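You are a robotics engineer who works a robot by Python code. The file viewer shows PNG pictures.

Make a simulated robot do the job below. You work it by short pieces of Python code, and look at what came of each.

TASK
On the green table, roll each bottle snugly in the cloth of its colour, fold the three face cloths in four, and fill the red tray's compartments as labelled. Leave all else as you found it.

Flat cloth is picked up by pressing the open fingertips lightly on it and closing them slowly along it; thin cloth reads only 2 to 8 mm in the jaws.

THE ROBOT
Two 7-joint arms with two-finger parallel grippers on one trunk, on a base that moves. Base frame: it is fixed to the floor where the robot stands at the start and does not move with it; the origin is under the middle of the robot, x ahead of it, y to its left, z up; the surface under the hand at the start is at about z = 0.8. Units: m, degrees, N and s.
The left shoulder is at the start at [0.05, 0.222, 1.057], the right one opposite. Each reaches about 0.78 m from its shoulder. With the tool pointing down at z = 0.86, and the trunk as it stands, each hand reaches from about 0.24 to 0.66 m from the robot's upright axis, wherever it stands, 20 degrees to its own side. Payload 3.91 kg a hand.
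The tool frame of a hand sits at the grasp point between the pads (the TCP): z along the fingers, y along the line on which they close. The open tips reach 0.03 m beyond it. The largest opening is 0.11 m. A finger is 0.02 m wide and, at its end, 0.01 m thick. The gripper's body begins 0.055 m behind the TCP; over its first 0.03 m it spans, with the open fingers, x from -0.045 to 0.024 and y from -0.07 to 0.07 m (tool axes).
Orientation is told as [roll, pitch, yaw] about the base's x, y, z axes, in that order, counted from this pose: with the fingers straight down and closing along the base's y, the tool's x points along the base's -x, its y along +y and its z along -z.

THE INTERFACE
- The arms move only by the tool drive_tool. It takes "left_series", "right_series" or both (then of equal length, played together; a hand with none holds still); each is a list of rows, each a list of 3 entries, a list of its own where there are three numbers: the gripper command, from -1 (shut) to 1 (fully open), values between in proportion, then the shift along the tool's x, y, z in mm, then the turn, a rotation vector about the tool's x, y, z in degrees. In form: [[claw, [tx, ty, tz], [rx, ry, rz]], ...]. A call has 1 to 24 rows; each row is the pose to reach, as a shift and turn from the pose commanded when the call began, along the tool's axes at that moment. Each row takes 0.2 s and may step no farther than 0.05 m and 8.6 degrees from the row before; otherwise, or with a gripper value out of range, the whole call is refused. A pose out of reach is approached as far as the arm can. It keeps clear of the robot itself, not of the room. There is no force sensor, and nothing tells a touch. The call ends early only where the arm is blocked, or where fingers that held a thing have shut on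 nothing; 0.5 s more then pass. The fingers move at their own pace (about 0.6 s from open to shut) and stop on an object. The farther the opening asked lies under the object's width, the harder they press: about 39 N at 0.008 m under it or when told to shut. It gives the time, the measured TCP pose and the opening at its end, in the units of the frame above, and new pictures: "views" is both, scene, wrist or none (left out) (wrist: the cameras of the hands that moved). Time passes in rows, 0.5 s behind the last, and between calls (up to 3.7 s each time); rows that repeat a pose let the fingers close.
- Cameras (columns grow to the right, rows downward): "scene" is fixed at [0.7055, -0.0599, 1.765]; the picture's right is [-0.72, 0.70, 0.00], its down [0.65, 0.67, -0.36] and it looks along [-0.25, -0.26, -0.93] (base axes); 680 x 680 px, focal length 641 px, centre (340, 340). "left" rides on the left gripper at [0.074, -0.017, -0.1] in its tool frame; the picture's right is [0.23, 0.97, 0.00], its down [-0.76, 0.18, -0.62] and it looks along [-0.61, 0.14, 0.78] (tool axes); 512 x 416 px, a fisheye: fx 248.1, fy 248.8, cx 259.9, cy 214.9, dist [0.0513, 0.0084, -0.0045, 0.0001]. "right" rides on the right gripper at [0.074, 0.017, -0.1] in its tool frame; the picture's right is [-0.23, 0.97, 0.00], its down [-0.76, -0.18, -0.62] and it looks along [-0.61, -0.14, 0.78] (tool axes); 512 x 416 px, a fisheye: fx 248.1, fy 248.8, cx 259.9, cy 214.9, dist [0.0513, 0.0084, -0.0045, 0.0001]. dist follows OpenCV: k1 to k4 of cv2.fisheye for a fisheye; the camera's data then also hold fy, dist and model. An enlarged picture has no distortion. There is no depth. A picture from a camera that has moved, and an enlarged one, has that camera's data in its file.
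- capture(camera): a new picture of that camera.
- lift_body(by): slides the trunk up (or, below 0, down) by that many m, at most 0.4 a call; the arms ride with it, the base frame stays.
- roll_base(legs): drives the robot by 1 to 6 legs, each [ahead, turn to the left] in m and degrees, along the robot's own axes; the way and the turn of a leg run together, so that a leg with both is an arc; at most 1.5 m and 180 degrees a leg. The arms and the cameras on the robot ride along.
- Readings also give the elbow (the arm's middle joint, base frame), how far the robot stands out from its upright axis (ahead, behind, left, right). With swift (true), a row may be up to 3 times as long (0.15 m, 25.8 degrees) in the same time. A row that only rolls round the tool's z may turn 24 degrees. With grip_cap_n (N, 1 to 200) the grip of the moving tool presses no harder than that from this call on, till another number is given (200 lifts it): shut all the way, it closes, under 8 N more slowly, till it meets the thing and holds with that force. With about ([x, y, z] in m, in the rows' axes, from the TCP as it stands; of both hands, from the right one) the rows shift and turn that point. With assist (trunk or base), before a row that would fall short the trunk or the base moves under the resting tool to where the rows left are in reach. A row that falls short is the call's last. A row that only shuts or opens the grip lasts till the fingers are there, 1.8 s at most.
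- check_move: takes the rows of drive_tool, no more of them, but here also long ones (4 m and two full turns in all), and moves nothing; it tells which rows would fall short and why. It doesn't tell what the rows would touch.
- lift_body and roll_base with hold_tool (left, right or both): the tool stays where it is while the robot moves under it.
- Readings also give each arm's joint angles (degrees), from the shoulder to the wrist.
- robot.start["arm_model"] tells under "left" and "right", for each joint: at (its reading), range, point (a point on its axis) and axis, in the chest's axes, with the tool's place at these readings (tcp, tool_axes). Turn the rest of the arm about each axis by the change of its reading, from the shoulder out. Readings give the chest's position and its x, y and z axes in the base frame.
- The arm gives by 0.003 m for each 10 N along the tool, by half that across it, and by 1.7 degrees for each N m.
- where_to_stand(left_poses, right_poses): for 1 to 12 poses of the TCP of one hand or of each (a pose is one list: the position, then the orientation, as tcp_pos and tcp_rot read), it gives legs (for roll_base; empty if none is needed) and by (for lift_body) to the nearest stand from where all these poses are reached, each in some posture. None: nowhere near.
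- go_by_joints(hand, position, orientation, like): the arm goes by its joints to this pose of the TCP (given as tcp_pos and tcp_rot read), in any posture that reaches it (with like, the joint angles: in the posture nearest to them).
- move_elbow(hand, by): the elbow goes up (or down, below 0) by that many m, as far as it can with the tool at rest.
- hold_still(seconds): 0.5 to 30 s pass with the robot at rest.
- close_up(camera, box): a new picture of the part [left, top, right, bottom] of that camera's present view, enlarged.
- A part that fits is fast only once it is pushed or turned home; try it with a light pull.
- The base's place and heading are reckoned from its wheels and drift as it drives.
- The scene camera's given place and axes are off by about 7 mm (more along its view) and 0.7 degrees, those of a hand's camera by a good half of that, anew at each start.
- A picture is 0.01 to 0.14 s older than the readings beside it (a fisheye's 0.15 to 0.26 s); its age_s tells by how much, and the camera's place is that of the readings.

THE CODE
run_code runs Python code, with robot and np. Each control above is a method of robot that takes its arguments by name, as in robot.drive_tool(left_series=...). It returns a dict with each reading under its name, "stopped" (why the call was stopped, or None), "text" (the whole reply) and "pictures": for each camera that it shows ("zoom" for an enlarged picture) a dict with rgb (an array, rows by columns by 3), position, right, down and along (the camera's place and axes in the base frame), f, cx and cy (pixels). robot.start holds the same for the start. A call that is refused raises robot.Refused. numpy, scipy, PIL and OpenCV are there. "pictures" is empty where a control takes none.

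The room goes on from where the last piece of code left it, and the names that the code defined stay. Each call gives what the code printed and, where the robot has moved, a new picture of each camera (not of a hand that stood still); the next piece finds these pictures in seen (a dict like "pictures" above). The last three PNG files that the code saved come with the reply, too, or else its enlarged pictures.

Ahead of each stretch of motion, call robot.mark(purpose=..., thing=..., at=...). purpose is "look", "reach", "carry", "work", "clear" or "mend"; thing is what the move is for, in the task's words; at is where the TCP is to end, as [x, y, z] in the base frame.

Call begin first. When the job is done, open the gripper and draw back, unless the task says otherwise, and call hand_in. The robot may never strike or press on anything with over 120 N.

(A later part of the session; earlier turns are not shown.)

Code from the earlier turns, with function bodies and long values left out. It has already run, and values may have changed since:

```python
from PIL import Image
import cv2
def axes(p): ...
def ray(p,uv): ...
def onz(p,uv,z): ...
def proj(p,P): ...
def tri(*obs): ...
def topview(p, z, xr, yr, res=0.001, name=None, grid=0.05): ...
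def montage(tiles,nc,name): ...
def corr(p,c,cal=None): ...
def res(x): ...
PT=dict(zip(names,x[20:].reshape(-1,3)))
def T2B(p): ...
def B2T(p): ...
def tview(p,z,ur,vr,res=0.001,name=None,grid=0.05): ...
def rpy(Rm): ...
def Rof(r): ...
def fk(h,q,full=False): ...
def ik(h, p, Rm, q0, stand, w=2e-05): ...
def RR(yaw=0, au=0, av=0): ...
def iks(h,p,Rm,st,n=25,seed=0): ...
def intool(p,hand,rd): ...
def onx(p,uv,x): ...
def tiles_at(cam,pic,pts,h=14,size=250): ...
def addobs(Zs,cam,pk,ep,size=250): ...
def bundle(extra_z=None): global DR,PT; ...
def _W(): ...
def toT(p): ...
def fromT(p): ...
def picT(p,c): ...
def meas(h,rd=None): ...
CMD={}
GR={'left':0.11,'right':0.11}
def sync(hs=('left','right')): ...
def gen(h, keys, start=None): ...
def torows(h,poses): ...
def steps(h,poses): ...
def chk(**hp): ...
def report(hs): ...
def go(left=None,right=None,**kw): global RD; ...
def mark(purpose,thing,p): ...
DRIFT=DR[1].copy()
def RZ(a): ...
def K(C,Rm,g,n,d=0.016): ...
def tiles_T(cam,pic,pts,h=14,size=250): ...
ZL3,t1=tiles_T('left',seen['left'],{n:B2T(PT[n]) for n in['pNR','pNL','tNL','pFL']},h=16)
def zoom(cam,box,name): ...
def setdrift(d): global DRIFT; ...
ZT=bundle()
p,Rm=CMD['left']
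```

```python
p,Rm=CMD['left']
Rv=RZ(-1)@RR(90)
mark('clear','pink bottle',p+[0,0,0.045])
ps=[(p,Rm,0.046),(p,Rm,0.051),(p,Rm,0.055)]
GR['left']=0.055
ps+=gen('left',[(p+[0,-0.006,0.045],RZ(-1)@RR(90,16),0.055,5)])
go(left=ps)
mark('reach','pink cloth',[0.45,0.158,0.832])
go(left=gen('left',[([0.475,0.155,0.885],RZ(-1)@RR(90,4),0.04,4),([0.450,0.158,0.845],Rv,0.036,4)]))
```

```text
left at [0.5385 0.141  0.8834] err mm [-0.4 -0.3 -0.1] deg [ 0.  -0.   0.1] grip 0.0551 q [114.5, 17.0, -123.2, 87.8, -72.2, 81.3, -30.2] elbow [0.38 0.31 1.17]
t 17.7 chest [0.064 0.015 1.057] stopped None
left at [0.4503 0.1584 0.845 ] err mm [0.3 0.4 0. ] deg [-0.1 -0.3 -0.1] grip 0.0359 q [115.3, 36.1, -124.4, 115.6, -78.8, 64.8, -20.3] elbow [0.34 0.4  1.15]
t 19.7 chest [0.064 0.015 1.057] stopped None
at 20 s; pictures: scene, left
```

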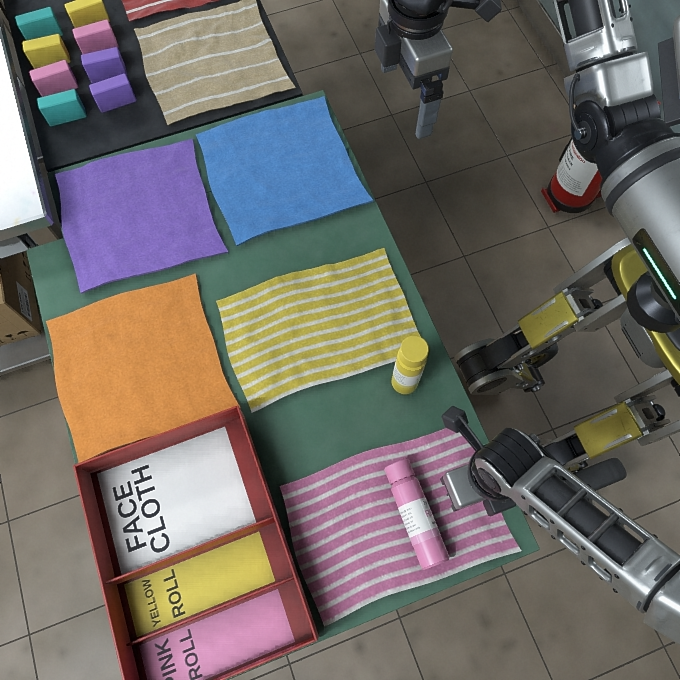

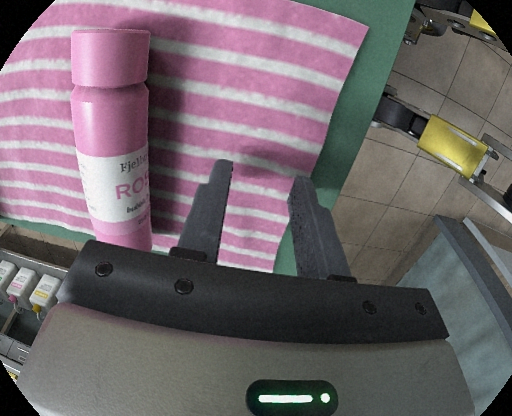

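```python
def tv(cam,z,ur,vr,res,name,grid=0.02,pic=None,marks=()):
    q=picT(pic or seen[cam],cam); im=topview(q,z,ur,vr,res,None,grid)
    for m in marks: cv2.circle(im,(int((vr[1]-m[1])/res),int((ur[1]-m[0])/res)),3,(255,0,0),-1)
    Image.fromarray(im).save(name)
tv('left',ZT+0.003,(0.38,0.62),(0.03,0.28),0.0004,'a.png',marks=[(0.432,0.158),(0.468,0.158)])
tv('scene',ZT+0.023,(0.38,0.74),(0.0,0.30),0.0005,'b.png')
```

```text
at 20 s; pictures: a.png, b.png
```

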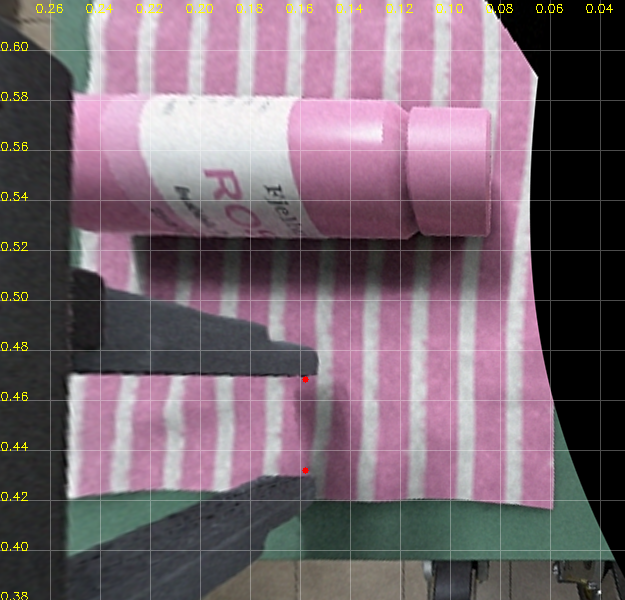

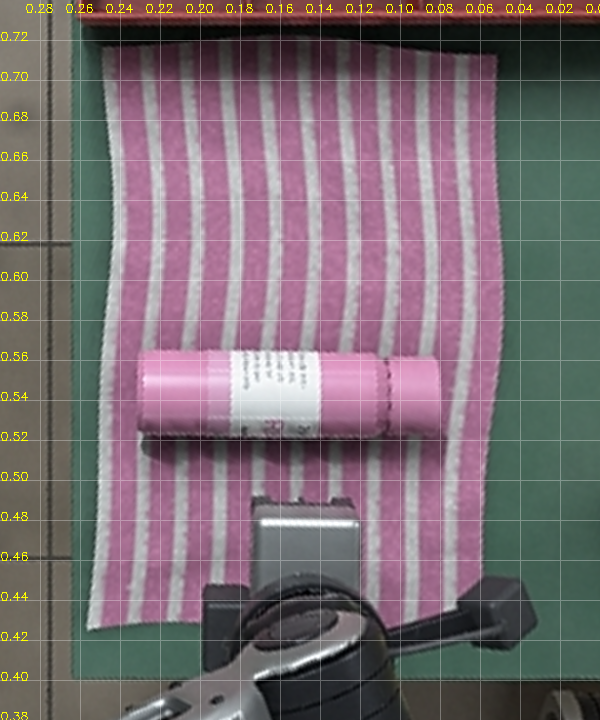

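```python
go(left=gen('left',[([0.449,0.158,0.8305],Rv,0.036,4)]))
zoom('left',[200,110,360,270],'a.png');
```

```text
left at [0.4492 0.1577 0.8315] err mm [ 0.2 -0.3  1. ] deg [-0.  -0.3 -0.1] grip 0.0359 q [114.3, 35.2, -126.2, 115.6, -80.3, 62.6, -19.4] elbow [0.35 0.4  1.15]
t 20.8 chest [0.064 0.015 1.057] stopped None
at 21 s; pictures: scene, left, a.png
```

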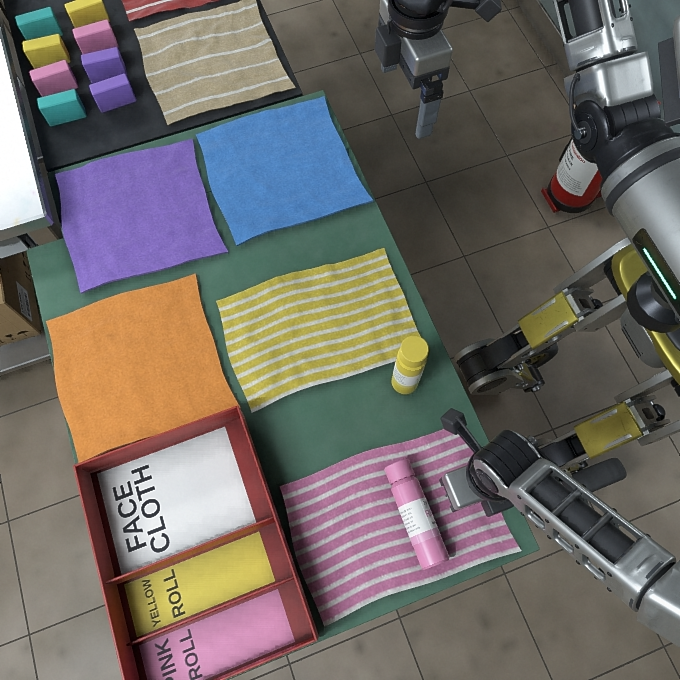

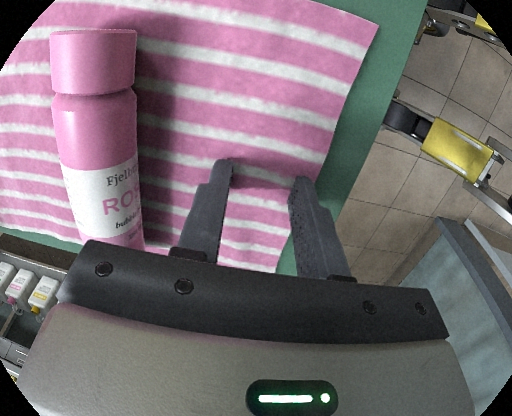

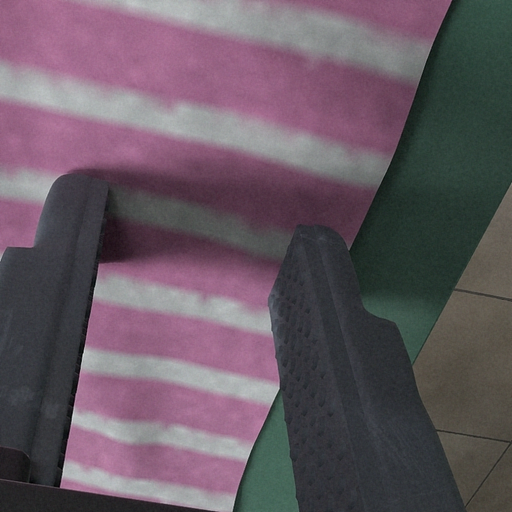

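```python
p,Rm=CMD['left']
mark('work','pink cloth',p+[0.016,0,0])
ps=[(p+[(0.036-g)/2,0,0],Rm,g) for g in(0.032,0.028,0.024,0.020,0.016,0.012)]
ps+=[(p+[0.015,0,0],Rm,0.0),(p+[0.016,0,0],Rm,0.0),(p+[0.016,0,0],Rm,0.0)]
go(left=ps,grip_cap_n=20)
zoom('left',[180,90,380,290],'a.png');
```

```text
left at [0.4647 0.1581 0.8315] err mm [-0.3  0.1  1. ] deg [-0.1 -0.1 -0.1] grip 0.0016 q [113.2, 34.5, -125.4, 111.7, -79.0, 63.4, -22.6] elbow [0.35 0.39 1.15]
t 22.8 chest [0.064 0.015 1.057] stopped None
at 23 s; pictures: scene, left, a.png
```

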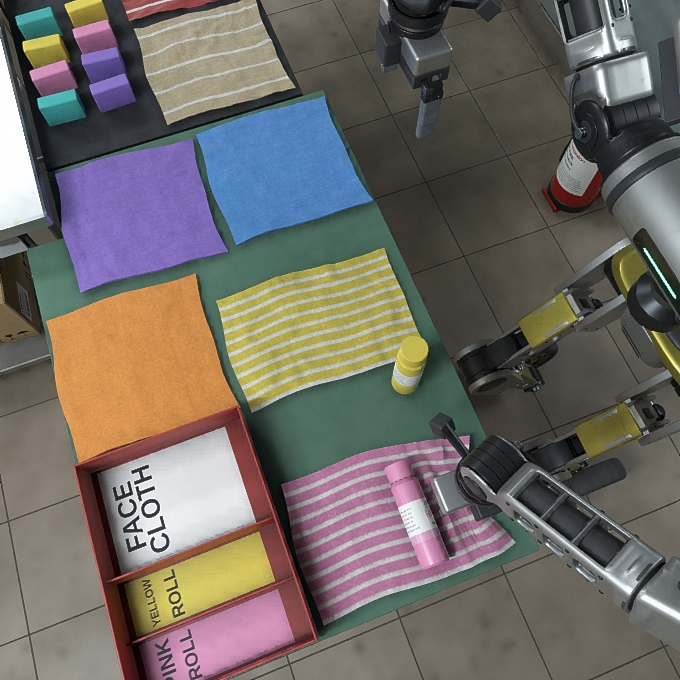

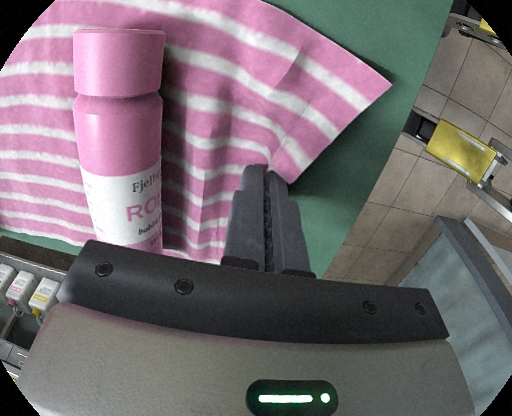

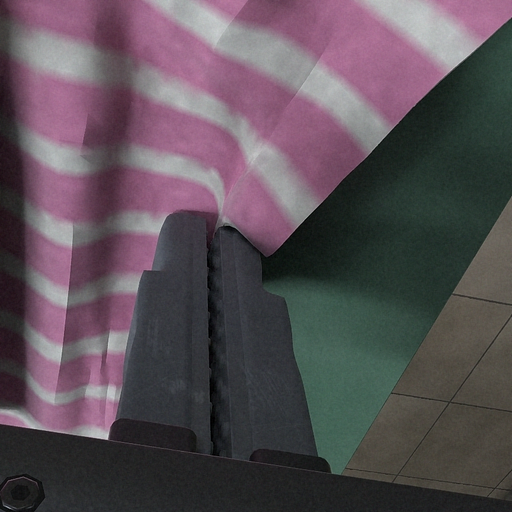

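```python
zoom('right',[430,60,512,170],'a.png'); zoom('scene',[380,410,550,580],'b.png'); zoom('left',[235,140,305,210],'c.png');
```

```text
at 23 s; pictures: a.png, b.png, c.png
```

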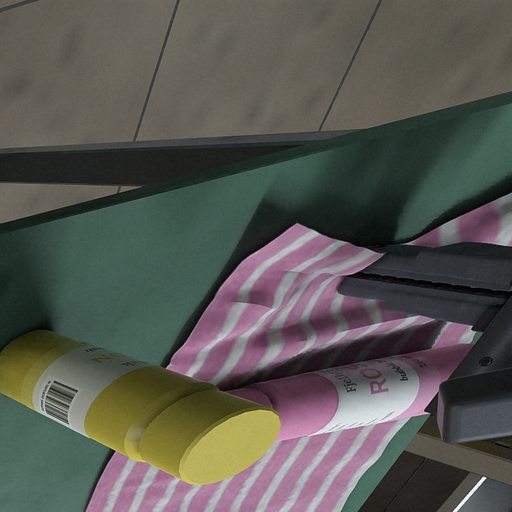

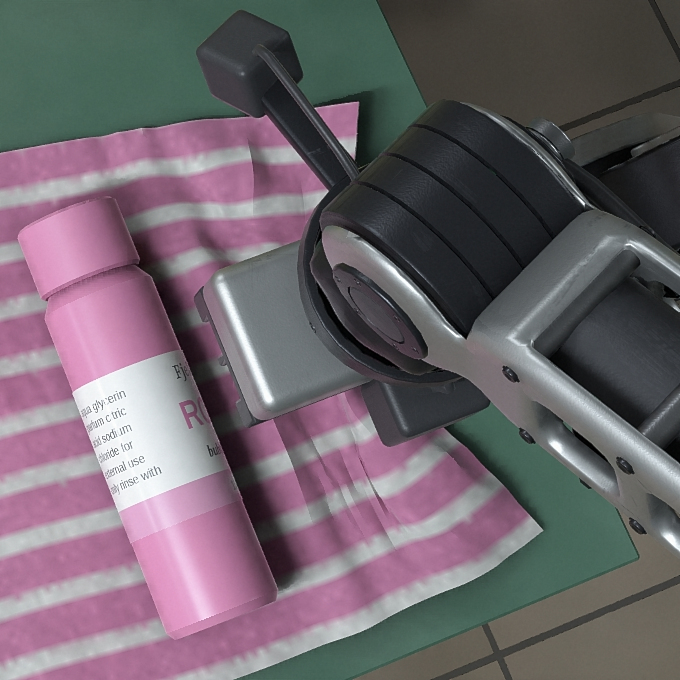

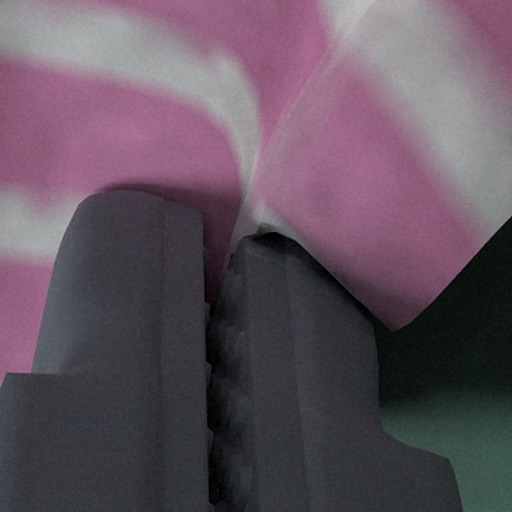

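```python
def TP(u,v,z,Rm,g,n): return K([u,v,z],Rm,g,n,d=0.03)
def RL(av): return RZ(-1)@RR(90,0,av)
mark('work','pink cloth',[0.585,0.155,0.862])
ps=gen('left',[TP(0.467,0.158,0.828,RL(0),0,4),TP(0.492,0.157,0.864,RL(8),0,5),TP(0.53,0.156,0.875,RL(15),0,4)])
go(left=ps)
zoom('right',[430,60,512,170],'a.png');
```

```text
left at [0.5381 0.156  0.9042] err mm [0.3 0.2 0.2] deg [ 0.1 -0.1 -0.2] grip 0.0016 q [110.8, 24.2, -118.0, 77.5, -56.4, 87.4, -46.9] elbow [0.38 0.34 1.15]
t 25.7 chest [0.064 0.015 1.057] stopped None
at 26 s; pictures: scene, left, a.png
```

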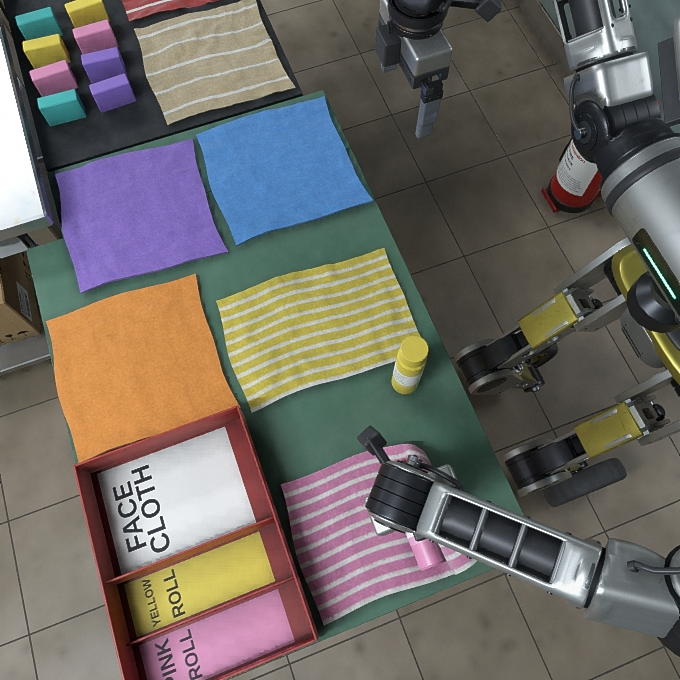

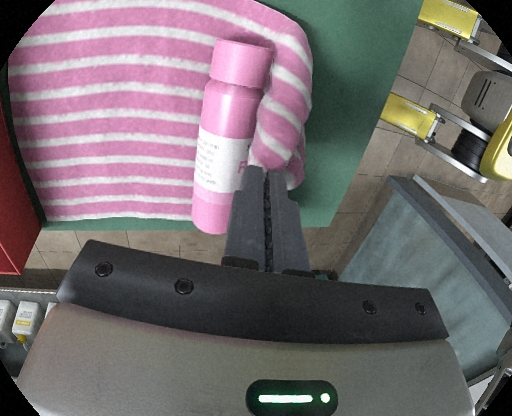

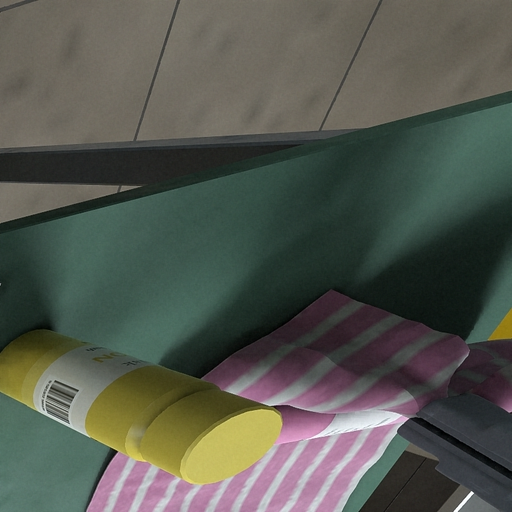

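```python
ps=gen('left',[TP(0.563,0.156,0.866,RL(18),0,4),TP(0.584,0.156,0.842,RL(16),0,4)])
chk(left=ps)
go(left=ps)
zoom('right',[430,90,512,200],'a.png'); zoom('scene',[340,420,520,600],'b.png');
```

```text
left max step (np.float64(0.0101), np.float64(1.24), 8)
every row is in reach
left at [0.5924 0.1555 0.8711] err mm [ 0.2 -0.4  0.3] deg [ 0.  -0.  -0.2] grip 0.0016 q [102.0, 15.1, -117.7, 54.9, -57.3, 91.0, -57.9] elbow [0.4  0.3  1.11]
t 28.0 chest [0.064 0.015 1.057] stopped None
at 28 s; pictures: scene, left, a.png, b.png
```

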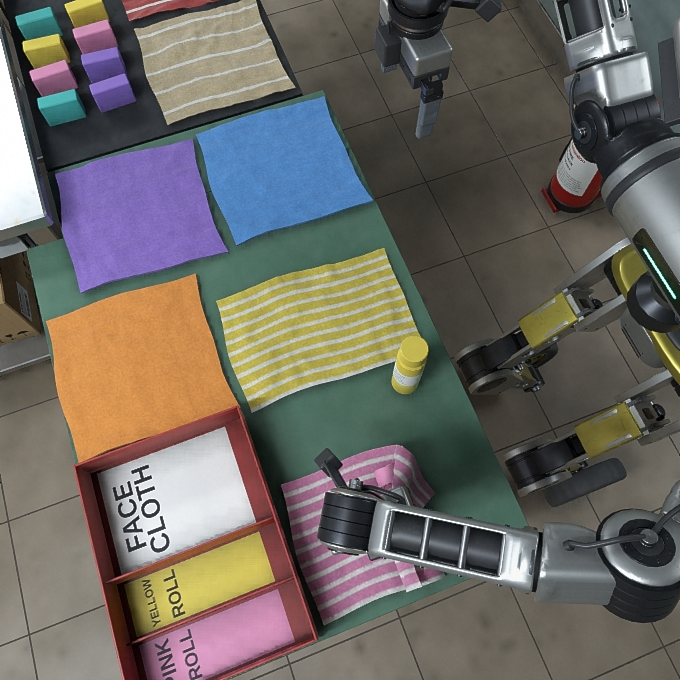

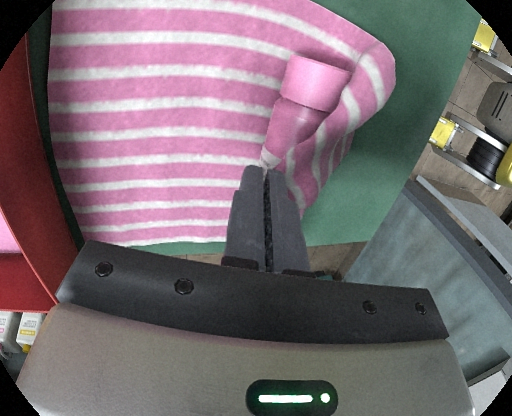

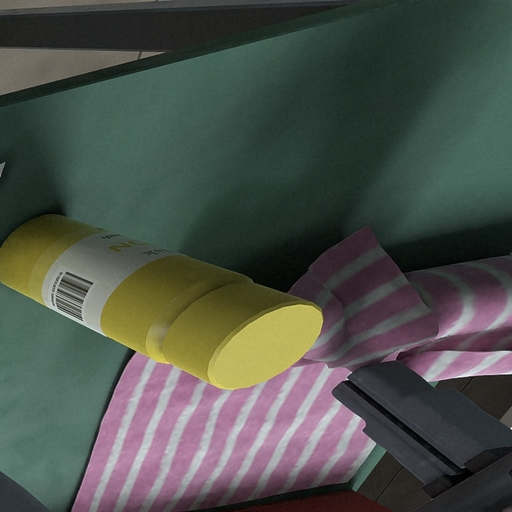

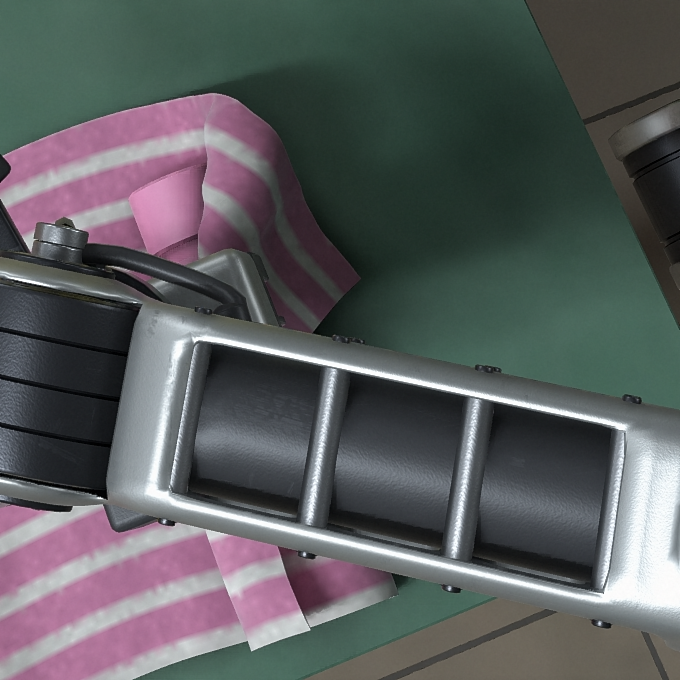

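```python
zr=zoom('right',[455,105,512,175],'a.png'); zs=zoom('scene',[365,435,455,525],'b.png'); zl=zoom('left',[230,20,420,210],'c.png')
```

```text
at 28 s; pictures: a.png, b.png, c.png
```

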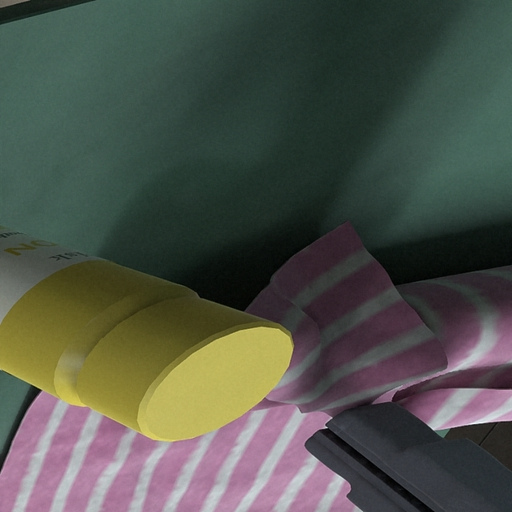

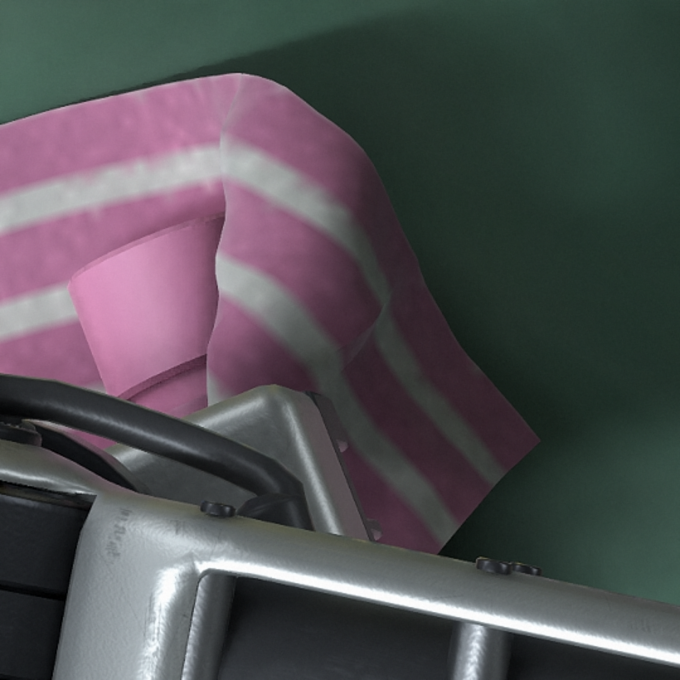

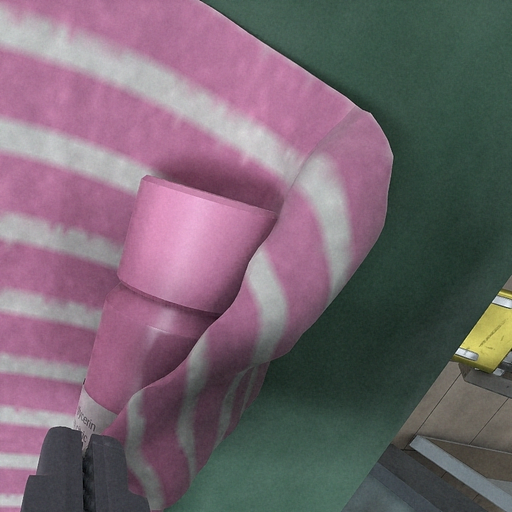

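```python
qr,qs,ql=picT(zr,'right'),picT(zs,'scene'),picT(zl,'left')
print('corner',tri((qr,(349,220)),(qs,(540,439))))
print('cap far edge',onz(qs,(69,287),0.826),onz(ql,(140,180),0.824))
print('fold start',tri((qs,(240,74)),(ql,(365,110))))
print('crease',onz(qr,(447,366),0.85),onz(qr,(447,366),0.86))
for uv in[(222,165),(218,275)]: print(onz(qs,uv,0.845))
print(tri((qs,(218,272)),(ql,(258,250))),tri((qs,(208,385)),(ql,(200,340))))
tv('scene',0.845,(0.42,0.74),(0.0,0.30),0.0005,'b.png')
```

```text
corner (array([0.5016, 0.1418, 0.8131]), [0.0003, 0.0003])
cap far edge [0.5773 0.0841 0.826 ] [0.5795 0.0842 0.824 ]
fold start (array([0.5319, 0.0597, 0.8349]), [0.0006, 0.0006])
crease [0.5602 0.1743 0.85  ] [0.5528 0.1601 0.86  ]
[0.5434 0.0758 0.845 ]
[0.5522 0.0947 0.845 ]
(array([0.551 , 0.0926, 0.8414]), [0.0012, 0.0012]) (array([0.5622, 0.1134, 0.8484]), [0.0001, 0.0001])
at 28 s; pictures: b.png
```

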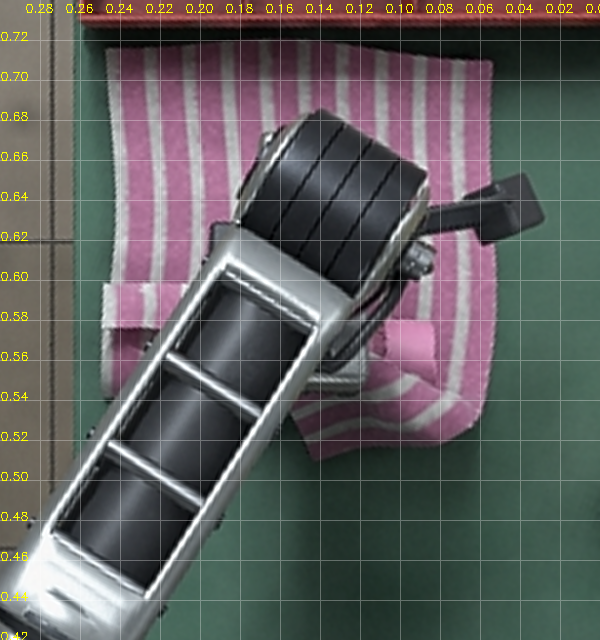

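```python
p,Rm=CMD['left']
mark('clear','pink cloth',p+[0.01,0,0.05])
ps=[(p+[0.006,0,-0.001],Rm,0.014),(p+[0.012,0,-0.002],Rm,0.026),(p+[0.014,0,-0.002],Rm,0.03)]
GR['left']=0.03
ps+=gen('left',[(p+[0.022,0,0.025],Rm,0.03,3),(p+[0.01,0,0.055],RL(10),0.03,3)],start=ps[-1][:2])
go(left=ps)
mark('mend','pink cloth',[0.50,0.14,0.9])
go(left=gen('left',[([0.53,0.15,0.93],RL(3),0.036,4),([0.495,0.145,0.915],RL(0),0.036,3)]))
zr=zoom('right',[445,95,512,185],'a.png'); zl=zoom('left',[120,20,380,280],'c.png')
```

```text
left at [0.6033 0.1558 0.9259] err mm [ 1.  -0.1  0.1] deg [ 0.2 -0.  -0.1] grip 0.0296 q [108.3, 16.7, -115.8, 57.7, -58.8, 91.4, -56.0] elbow [0.39 0.31 1.14]
t 30.5 chest [0.064 0.015 1.056] stopped None
left at [0.4949 0.1448 0.915 ] err mm [-0.1 -0.2  0. ] deg [-0.3 -0.1 -0.2] grip 0.0356 q [120.6, 31.7, -120.2, 103.2, -66.8, 72.6, -30.2] elbow [0.34 0.38 1.18]
t 32.4 chest [0.064 0.015 1.058] stopped None
at 32 s; pictures: scene, left, a.png, c.png
```

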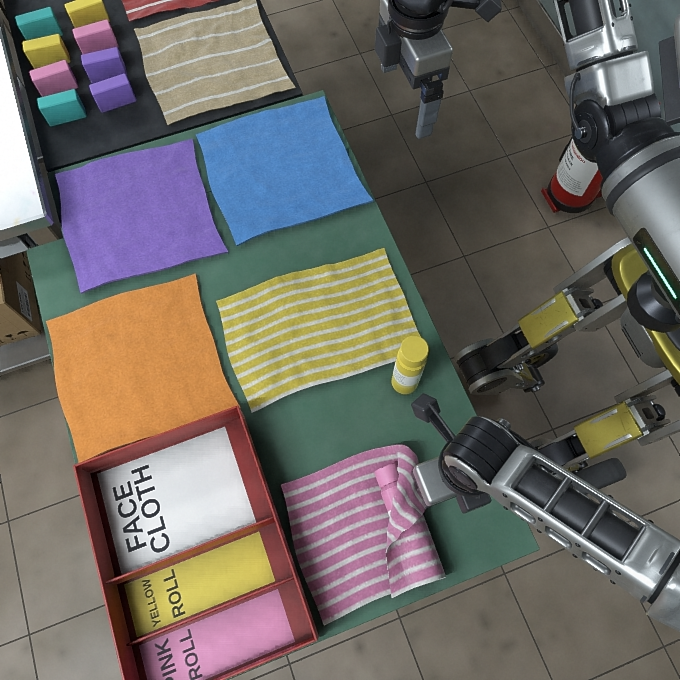

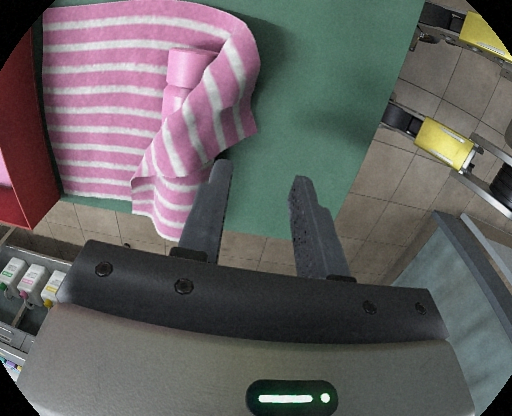

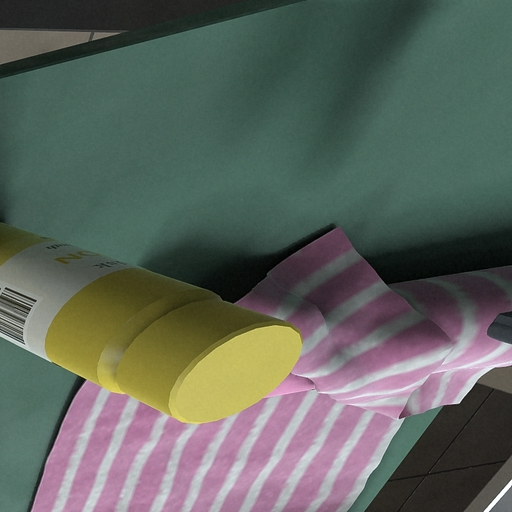

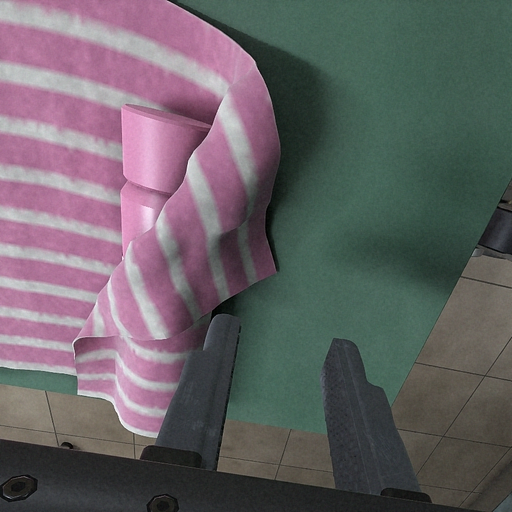

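```python
qr,ql=picT(zr,'right'),picT(zl,'left')
print('corner',tri((qr,(337,226)),(ql,(278,271))))
print('kink side edge',tri((qr,(268,272)),(ql,(266,212))))
print('near edge mid',tri((qr,(391,286)),(ql,(213,308))))
print('pinch place',tri((qr,(400,418)),(ql,(73,344))))
print('left corner',tri((qr,(459,404)),(ql,(78,392))))
zs=zoom('scene',[360,435,470,615],'b.png'); zl2=zoom('left',[190,50,300,180],'c.png')
```

```text
corner (array([0.4985, 0.1408, 0.8064]), [0.0007, 0.0007])
kink side edge (array([0.5113, 0.1105, 0.814 ]), [0.0012, 0.0012])
near edge mid (array([0.5298, 0.1635, 0.8231]), [0.0005, 0.0005])
pinch place (array([0.6016, 0.1917, 0.8396]), [0.0006, 0.0006])
left corner (array([0.6108, 0.2383, 0.8256]), [0.0008, 0.0008])
at 32 s; pictures: b.png, c.png
```

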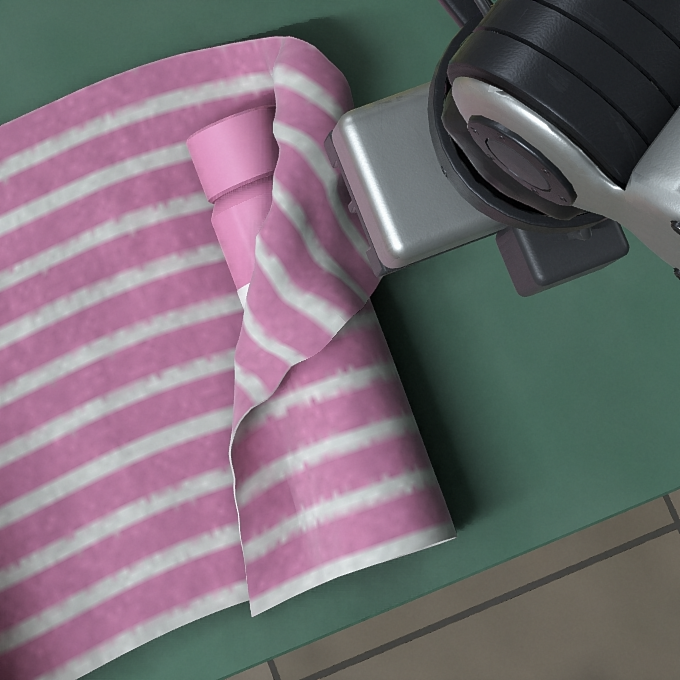

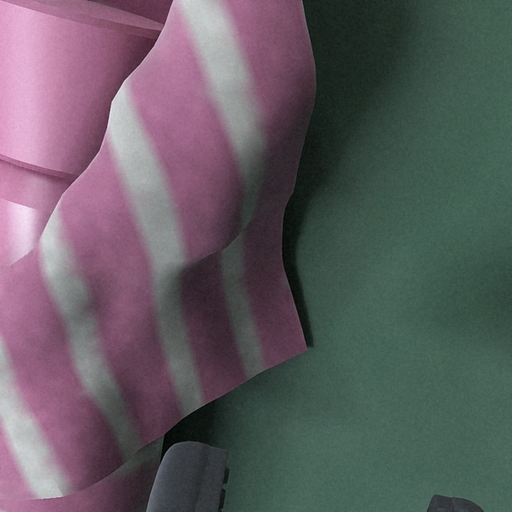

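```python
mark('mend','pink cloth',[0.515,0.136,0.830])
ps=gen('left',[([0.502,0.137,0.865],RL(0),0.028,4),([0.503,0.136,0.8300],RL(0),0.028,6)])
go(left=ps)
zoom('left',[190,100,350,260],'a.png');
```

```text
left at [0.5032 0.136  0.8315] err mm [0.2 0.  1.5] deg [-0.2 -0.1 -0.2] grip 0.0276 q [110.5, 28.0, -123.7, 100.8, -75.1, 64.0, -27.4] elbow [0.37 0.36 1.14]
t 34.6 chest [0.064 0.015 1.058] stopped None
at 35 s; pictures: scene, left, a.png
```

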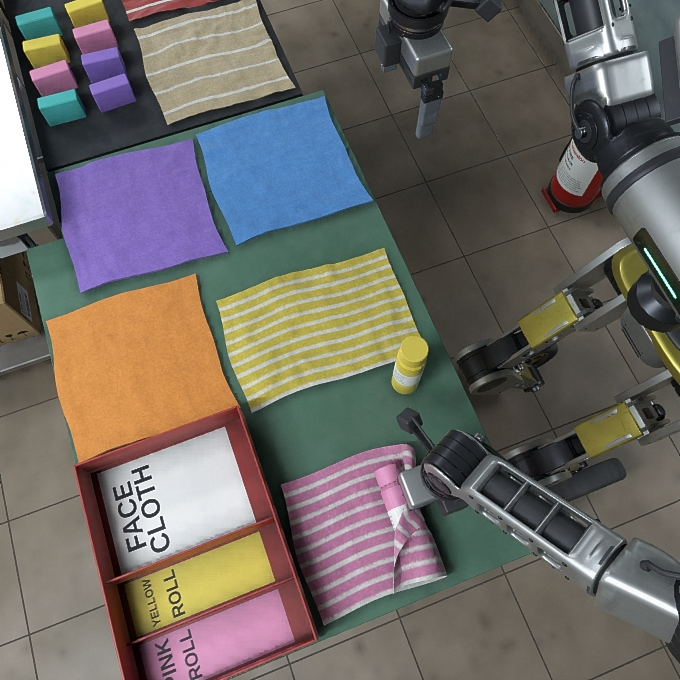

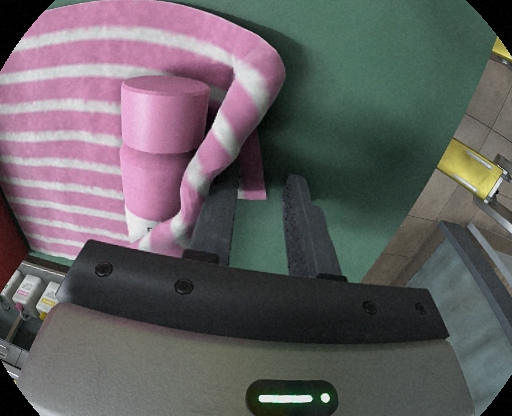

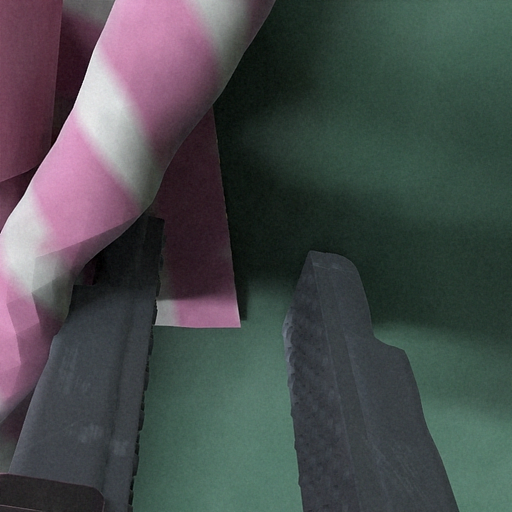

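```python
p,Rm=CMD['left']
ps=[(p+[(0.028-g)/2*0.7,0,-0.0005],Rm,g) for g in(0.024,0.020,0.016,0.012)]
ps+=[(p+[0.008,0,-0.0005],Rm,0.0),(p+[0.009,0,-0.0005],Rm,0.0),(p+[0.009,0,-0.0005],Rm,0.0)]
go(left=ps,grip_cap_n=20)
zoom('left',[190,100,350,260],'a.png'); zoom('right',[455,105,512,175],'b.png');
```

```text
left at [0.5117 0.1359 0.8315] err mm [-0.3 -0.1  2. ] deg [-0.1 -0.2  0. ] grip 0.0 q [109.9, 27.4, -123.4, 98.6, -74.7, 64.5, -28.6] elbow [0.37 0.36 1.14]
t 36.1 chest [0.063 0.015 1.058] stopped None
at 36 s; pictures: scene, left, a.png, b.png
```

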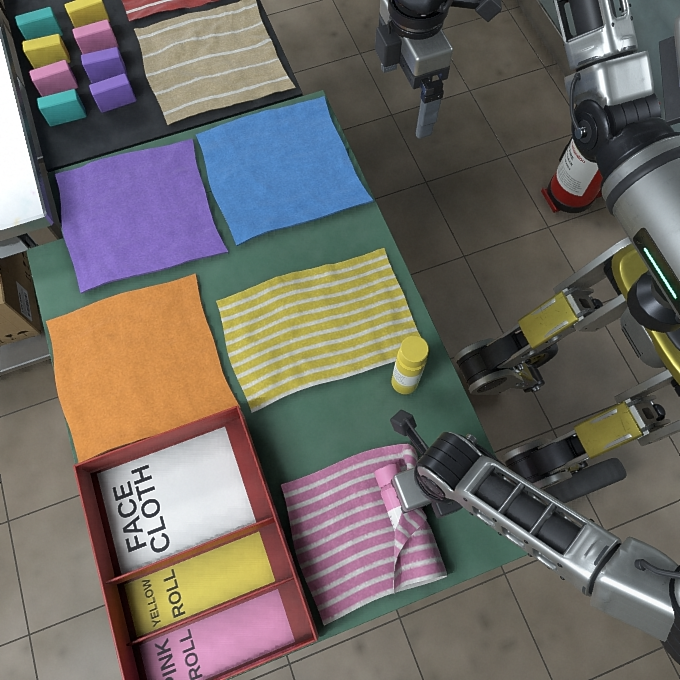

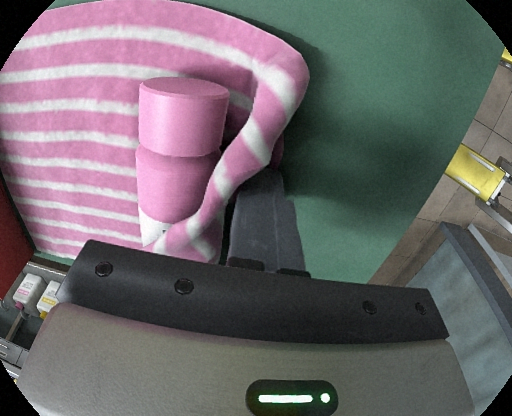

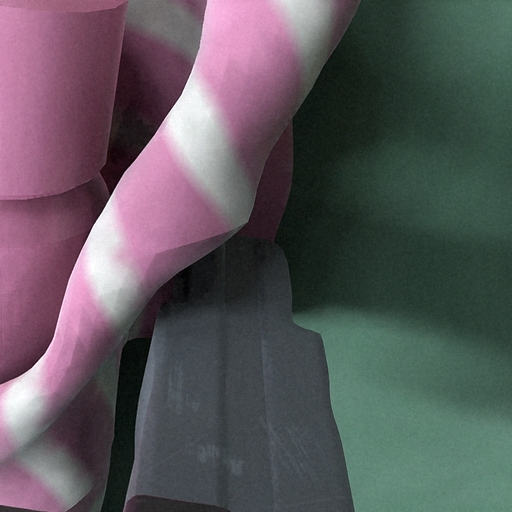

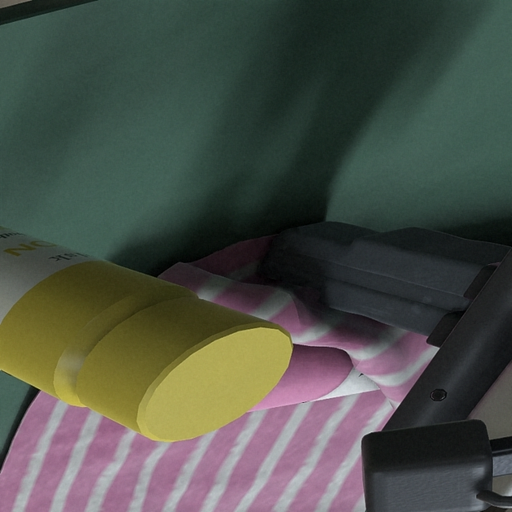

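```python
p,Rm=CMD['left']
ps=gen('left',[(p+[-0.026,-0.004,0.0005],Rm,0,5),(p+[-0.026,-0.004,0.014],Rm,0,2)])
ps+=[(p+[-0.021,-0.004,0.018],Rm,0.03),(p+[-0.016,-0.004,0.018],Rm,0.03)]
go(left=ps)
zl=zoom('left',[190,100,350,260],'a.png'); zr=zoom('right',[455,105,512,175],'b.png');
tv('left',ZT+0.002,(0.44,0.58),(0.07,0.21),0.00025,'c.png',grid=0.01)
```

```text
left at [0.4962 0.1319 0.8476] err mm [ 0.2 -0.1  0.1] deg [-0.  -0.1  0. ] grip 0.0299 q [113.3, 27.9, -123.5, 102.6, -73.2, 65.0, -26.2] elbow [0.37 0.36 1.15]
t 38.5 chest [0.064 0.015 1.057] stopped None
at 39 s; pictures: scene, left, a.png, b.png, c.png
```

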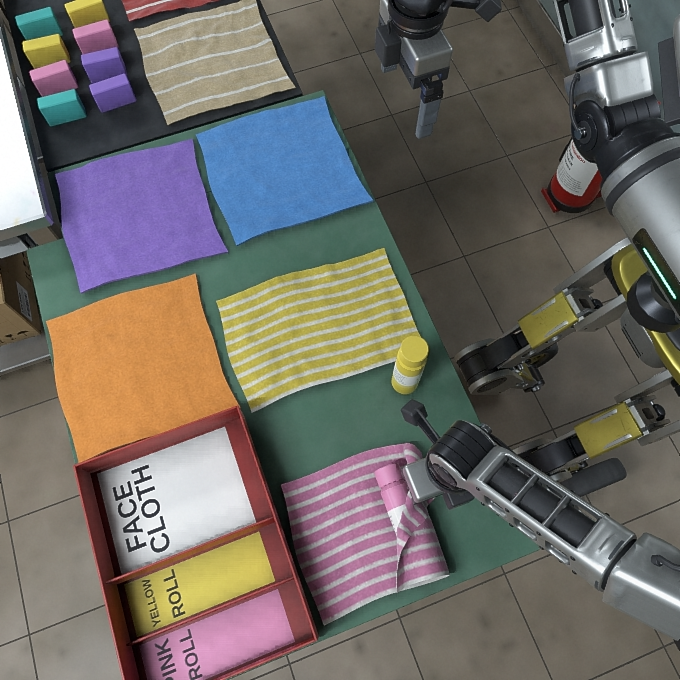

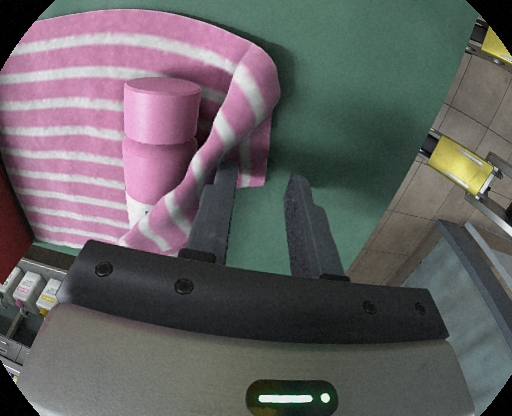

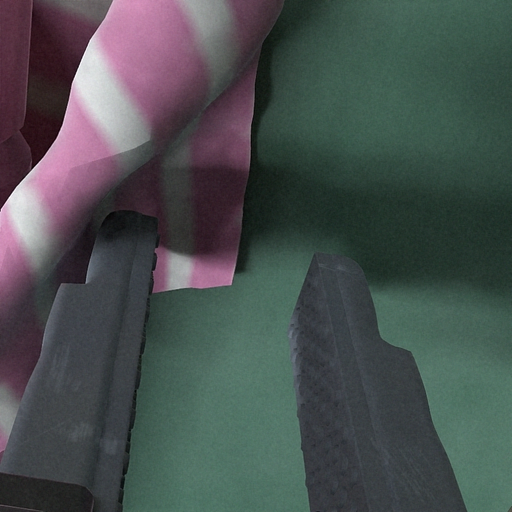

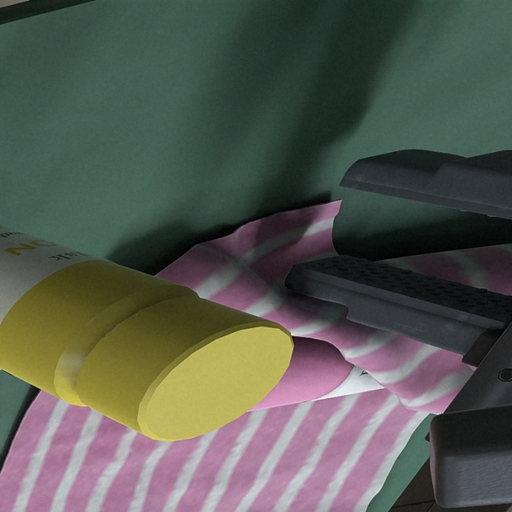

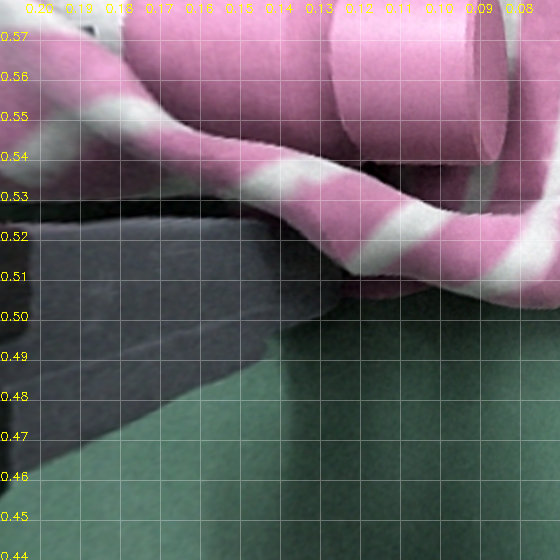

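```python
def cap(cam): return robot.capture(camera=cam)['pictures'][cam]
def tv(cam,z,ur,vr,res,name,grid=0.02,pic=None,marks=()):
    q=picT(pic or cap(cam),cam); im=topview(q,z,ur,vr,res,None,grid)
    for m in marks: cv2.circle(im,(int((vr[1]-m[1])/res),int((ur[1]-m[0])/res)),3,(255,0,0),-1)
    Image.fromarray(im).save(name)
qr,ql=picT(zr,'right'),picT(zl,'left')
print('corner',tri((qr,(342,200)),(ql,(232,285))))
print('first stripe at edge',tri((qr,(332,235)),(ql,(180,289))))
print('kink',tri((qr,(197,244)),(ql,(254,110))))
tv('left',0.808,(0.44,0.58),(0.05,0.21),0.00025,'c.png',grid=0.01)
```

```text
corner (array([0.4937, 0.139 , 0.8089]), [0.0003, 0.0003])
first stripe at edge (array([0.5057, 0.1379, 0.8144]), [0.0008, 0.0008])
kink (array([0.5007, 0.0999, 0.8012]), [0.0044, 0.0044])
at 39 s; pictures: c.png
```

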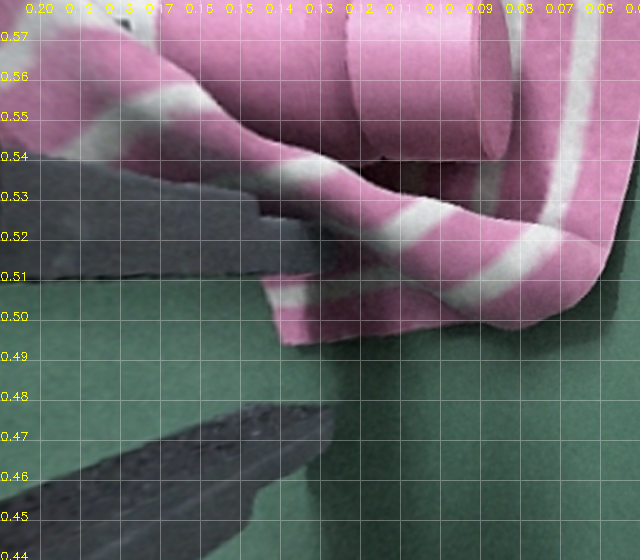

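```python
def NF(u,v,z,av,g,n):  # pose from the near finger's inner tip corner
    Rm=RL(av); ax=Rm[:,1]*np.sign(Rm[0,1])
    return (np.array([u,v,z])+ax*g/2-0.03*Rm[:,2],Rm,g,n)
ps=gen('left',[NF(0.500,0.128,0.818,-22,0.023,4),NF(0.503,0.128,0.8045,-24,0.023,4),NF(0.503,0.128,0.8002,0,0.023,6)])
print(steps('left',ps))
go(left=ps)
zl=zoom('left',[190,100,350,260],'a.png'); zr=zoom('right',[455,105,512,175],'b.png');
```

```text
(np.float64(0.0046), np.float64(7.77), 14)
left at [0.5156 0.128  0.8319] err mm [1.1 0.2 1.7] deg [-0.2 -0.2  0.2] grip 0.0218 q [107.5, 27.0, -120.1, 97.0, -76.1, 66.8, -27.9] elbow [0.38 0.36 1.13]
t 42.0 chest [0.063 0.015 1.057] stopped None
at 42 s; pictures: scene, left, a.png, b.png
```

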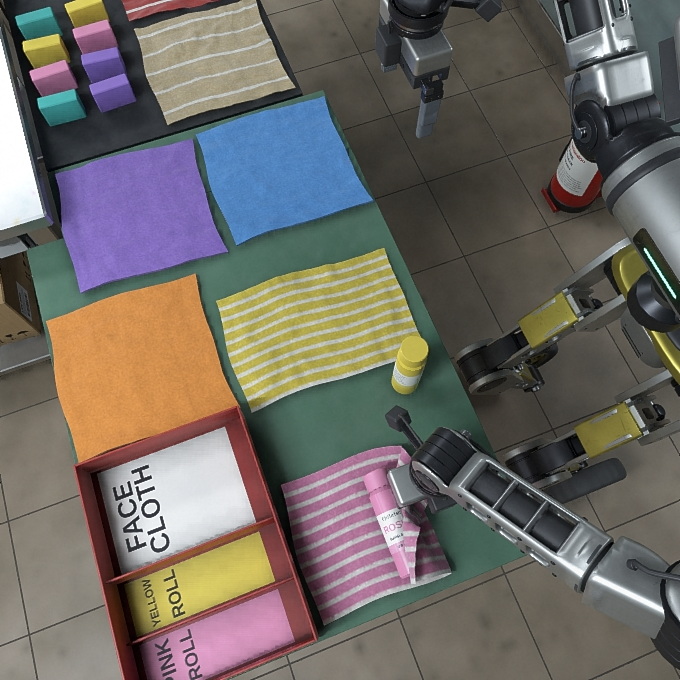

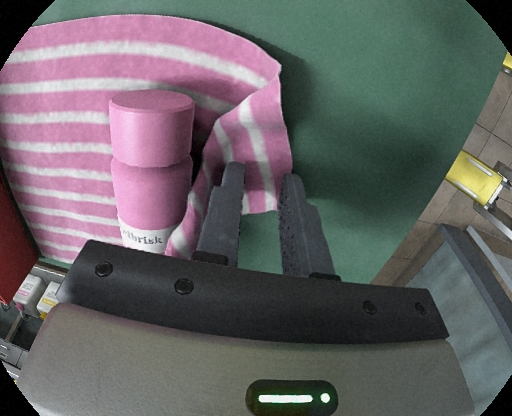

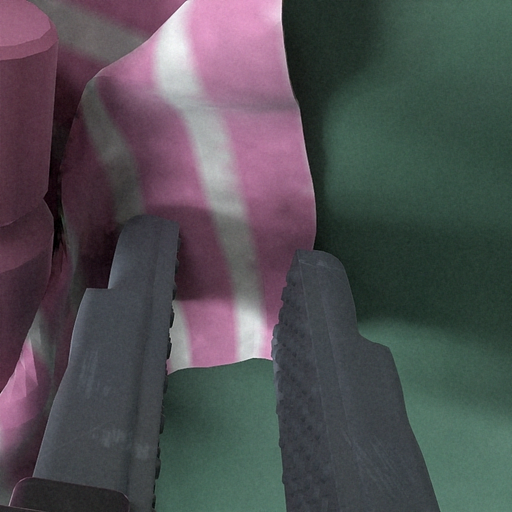

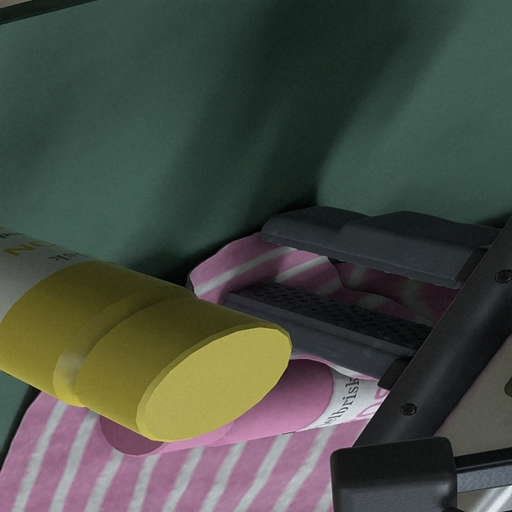

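```python
p,Rm=CMD['left']
ps=[(p,Rm,g) for g in(0.019,0.015,0.012,0.0,0.0)]
go(left=ps,grip_cap_n=20)
zl=zoom('left',[190,100,350,260],'a.png')
```

```text
left at [0.515  0.1275 0.8319] err mm [ 0.5 -0.3  1.7] deg [-0.  -0.5  0.2] grip 0.0018 q [107.6, 26.9, -120.1, 97.4, -76.5, 66.7, -27.3] elbow [0.38 0.36 1.13]
t 45.1 chest [0.064 0.015 1.057] stopped None
at 45 s; pictures: scene, left, a.png
```

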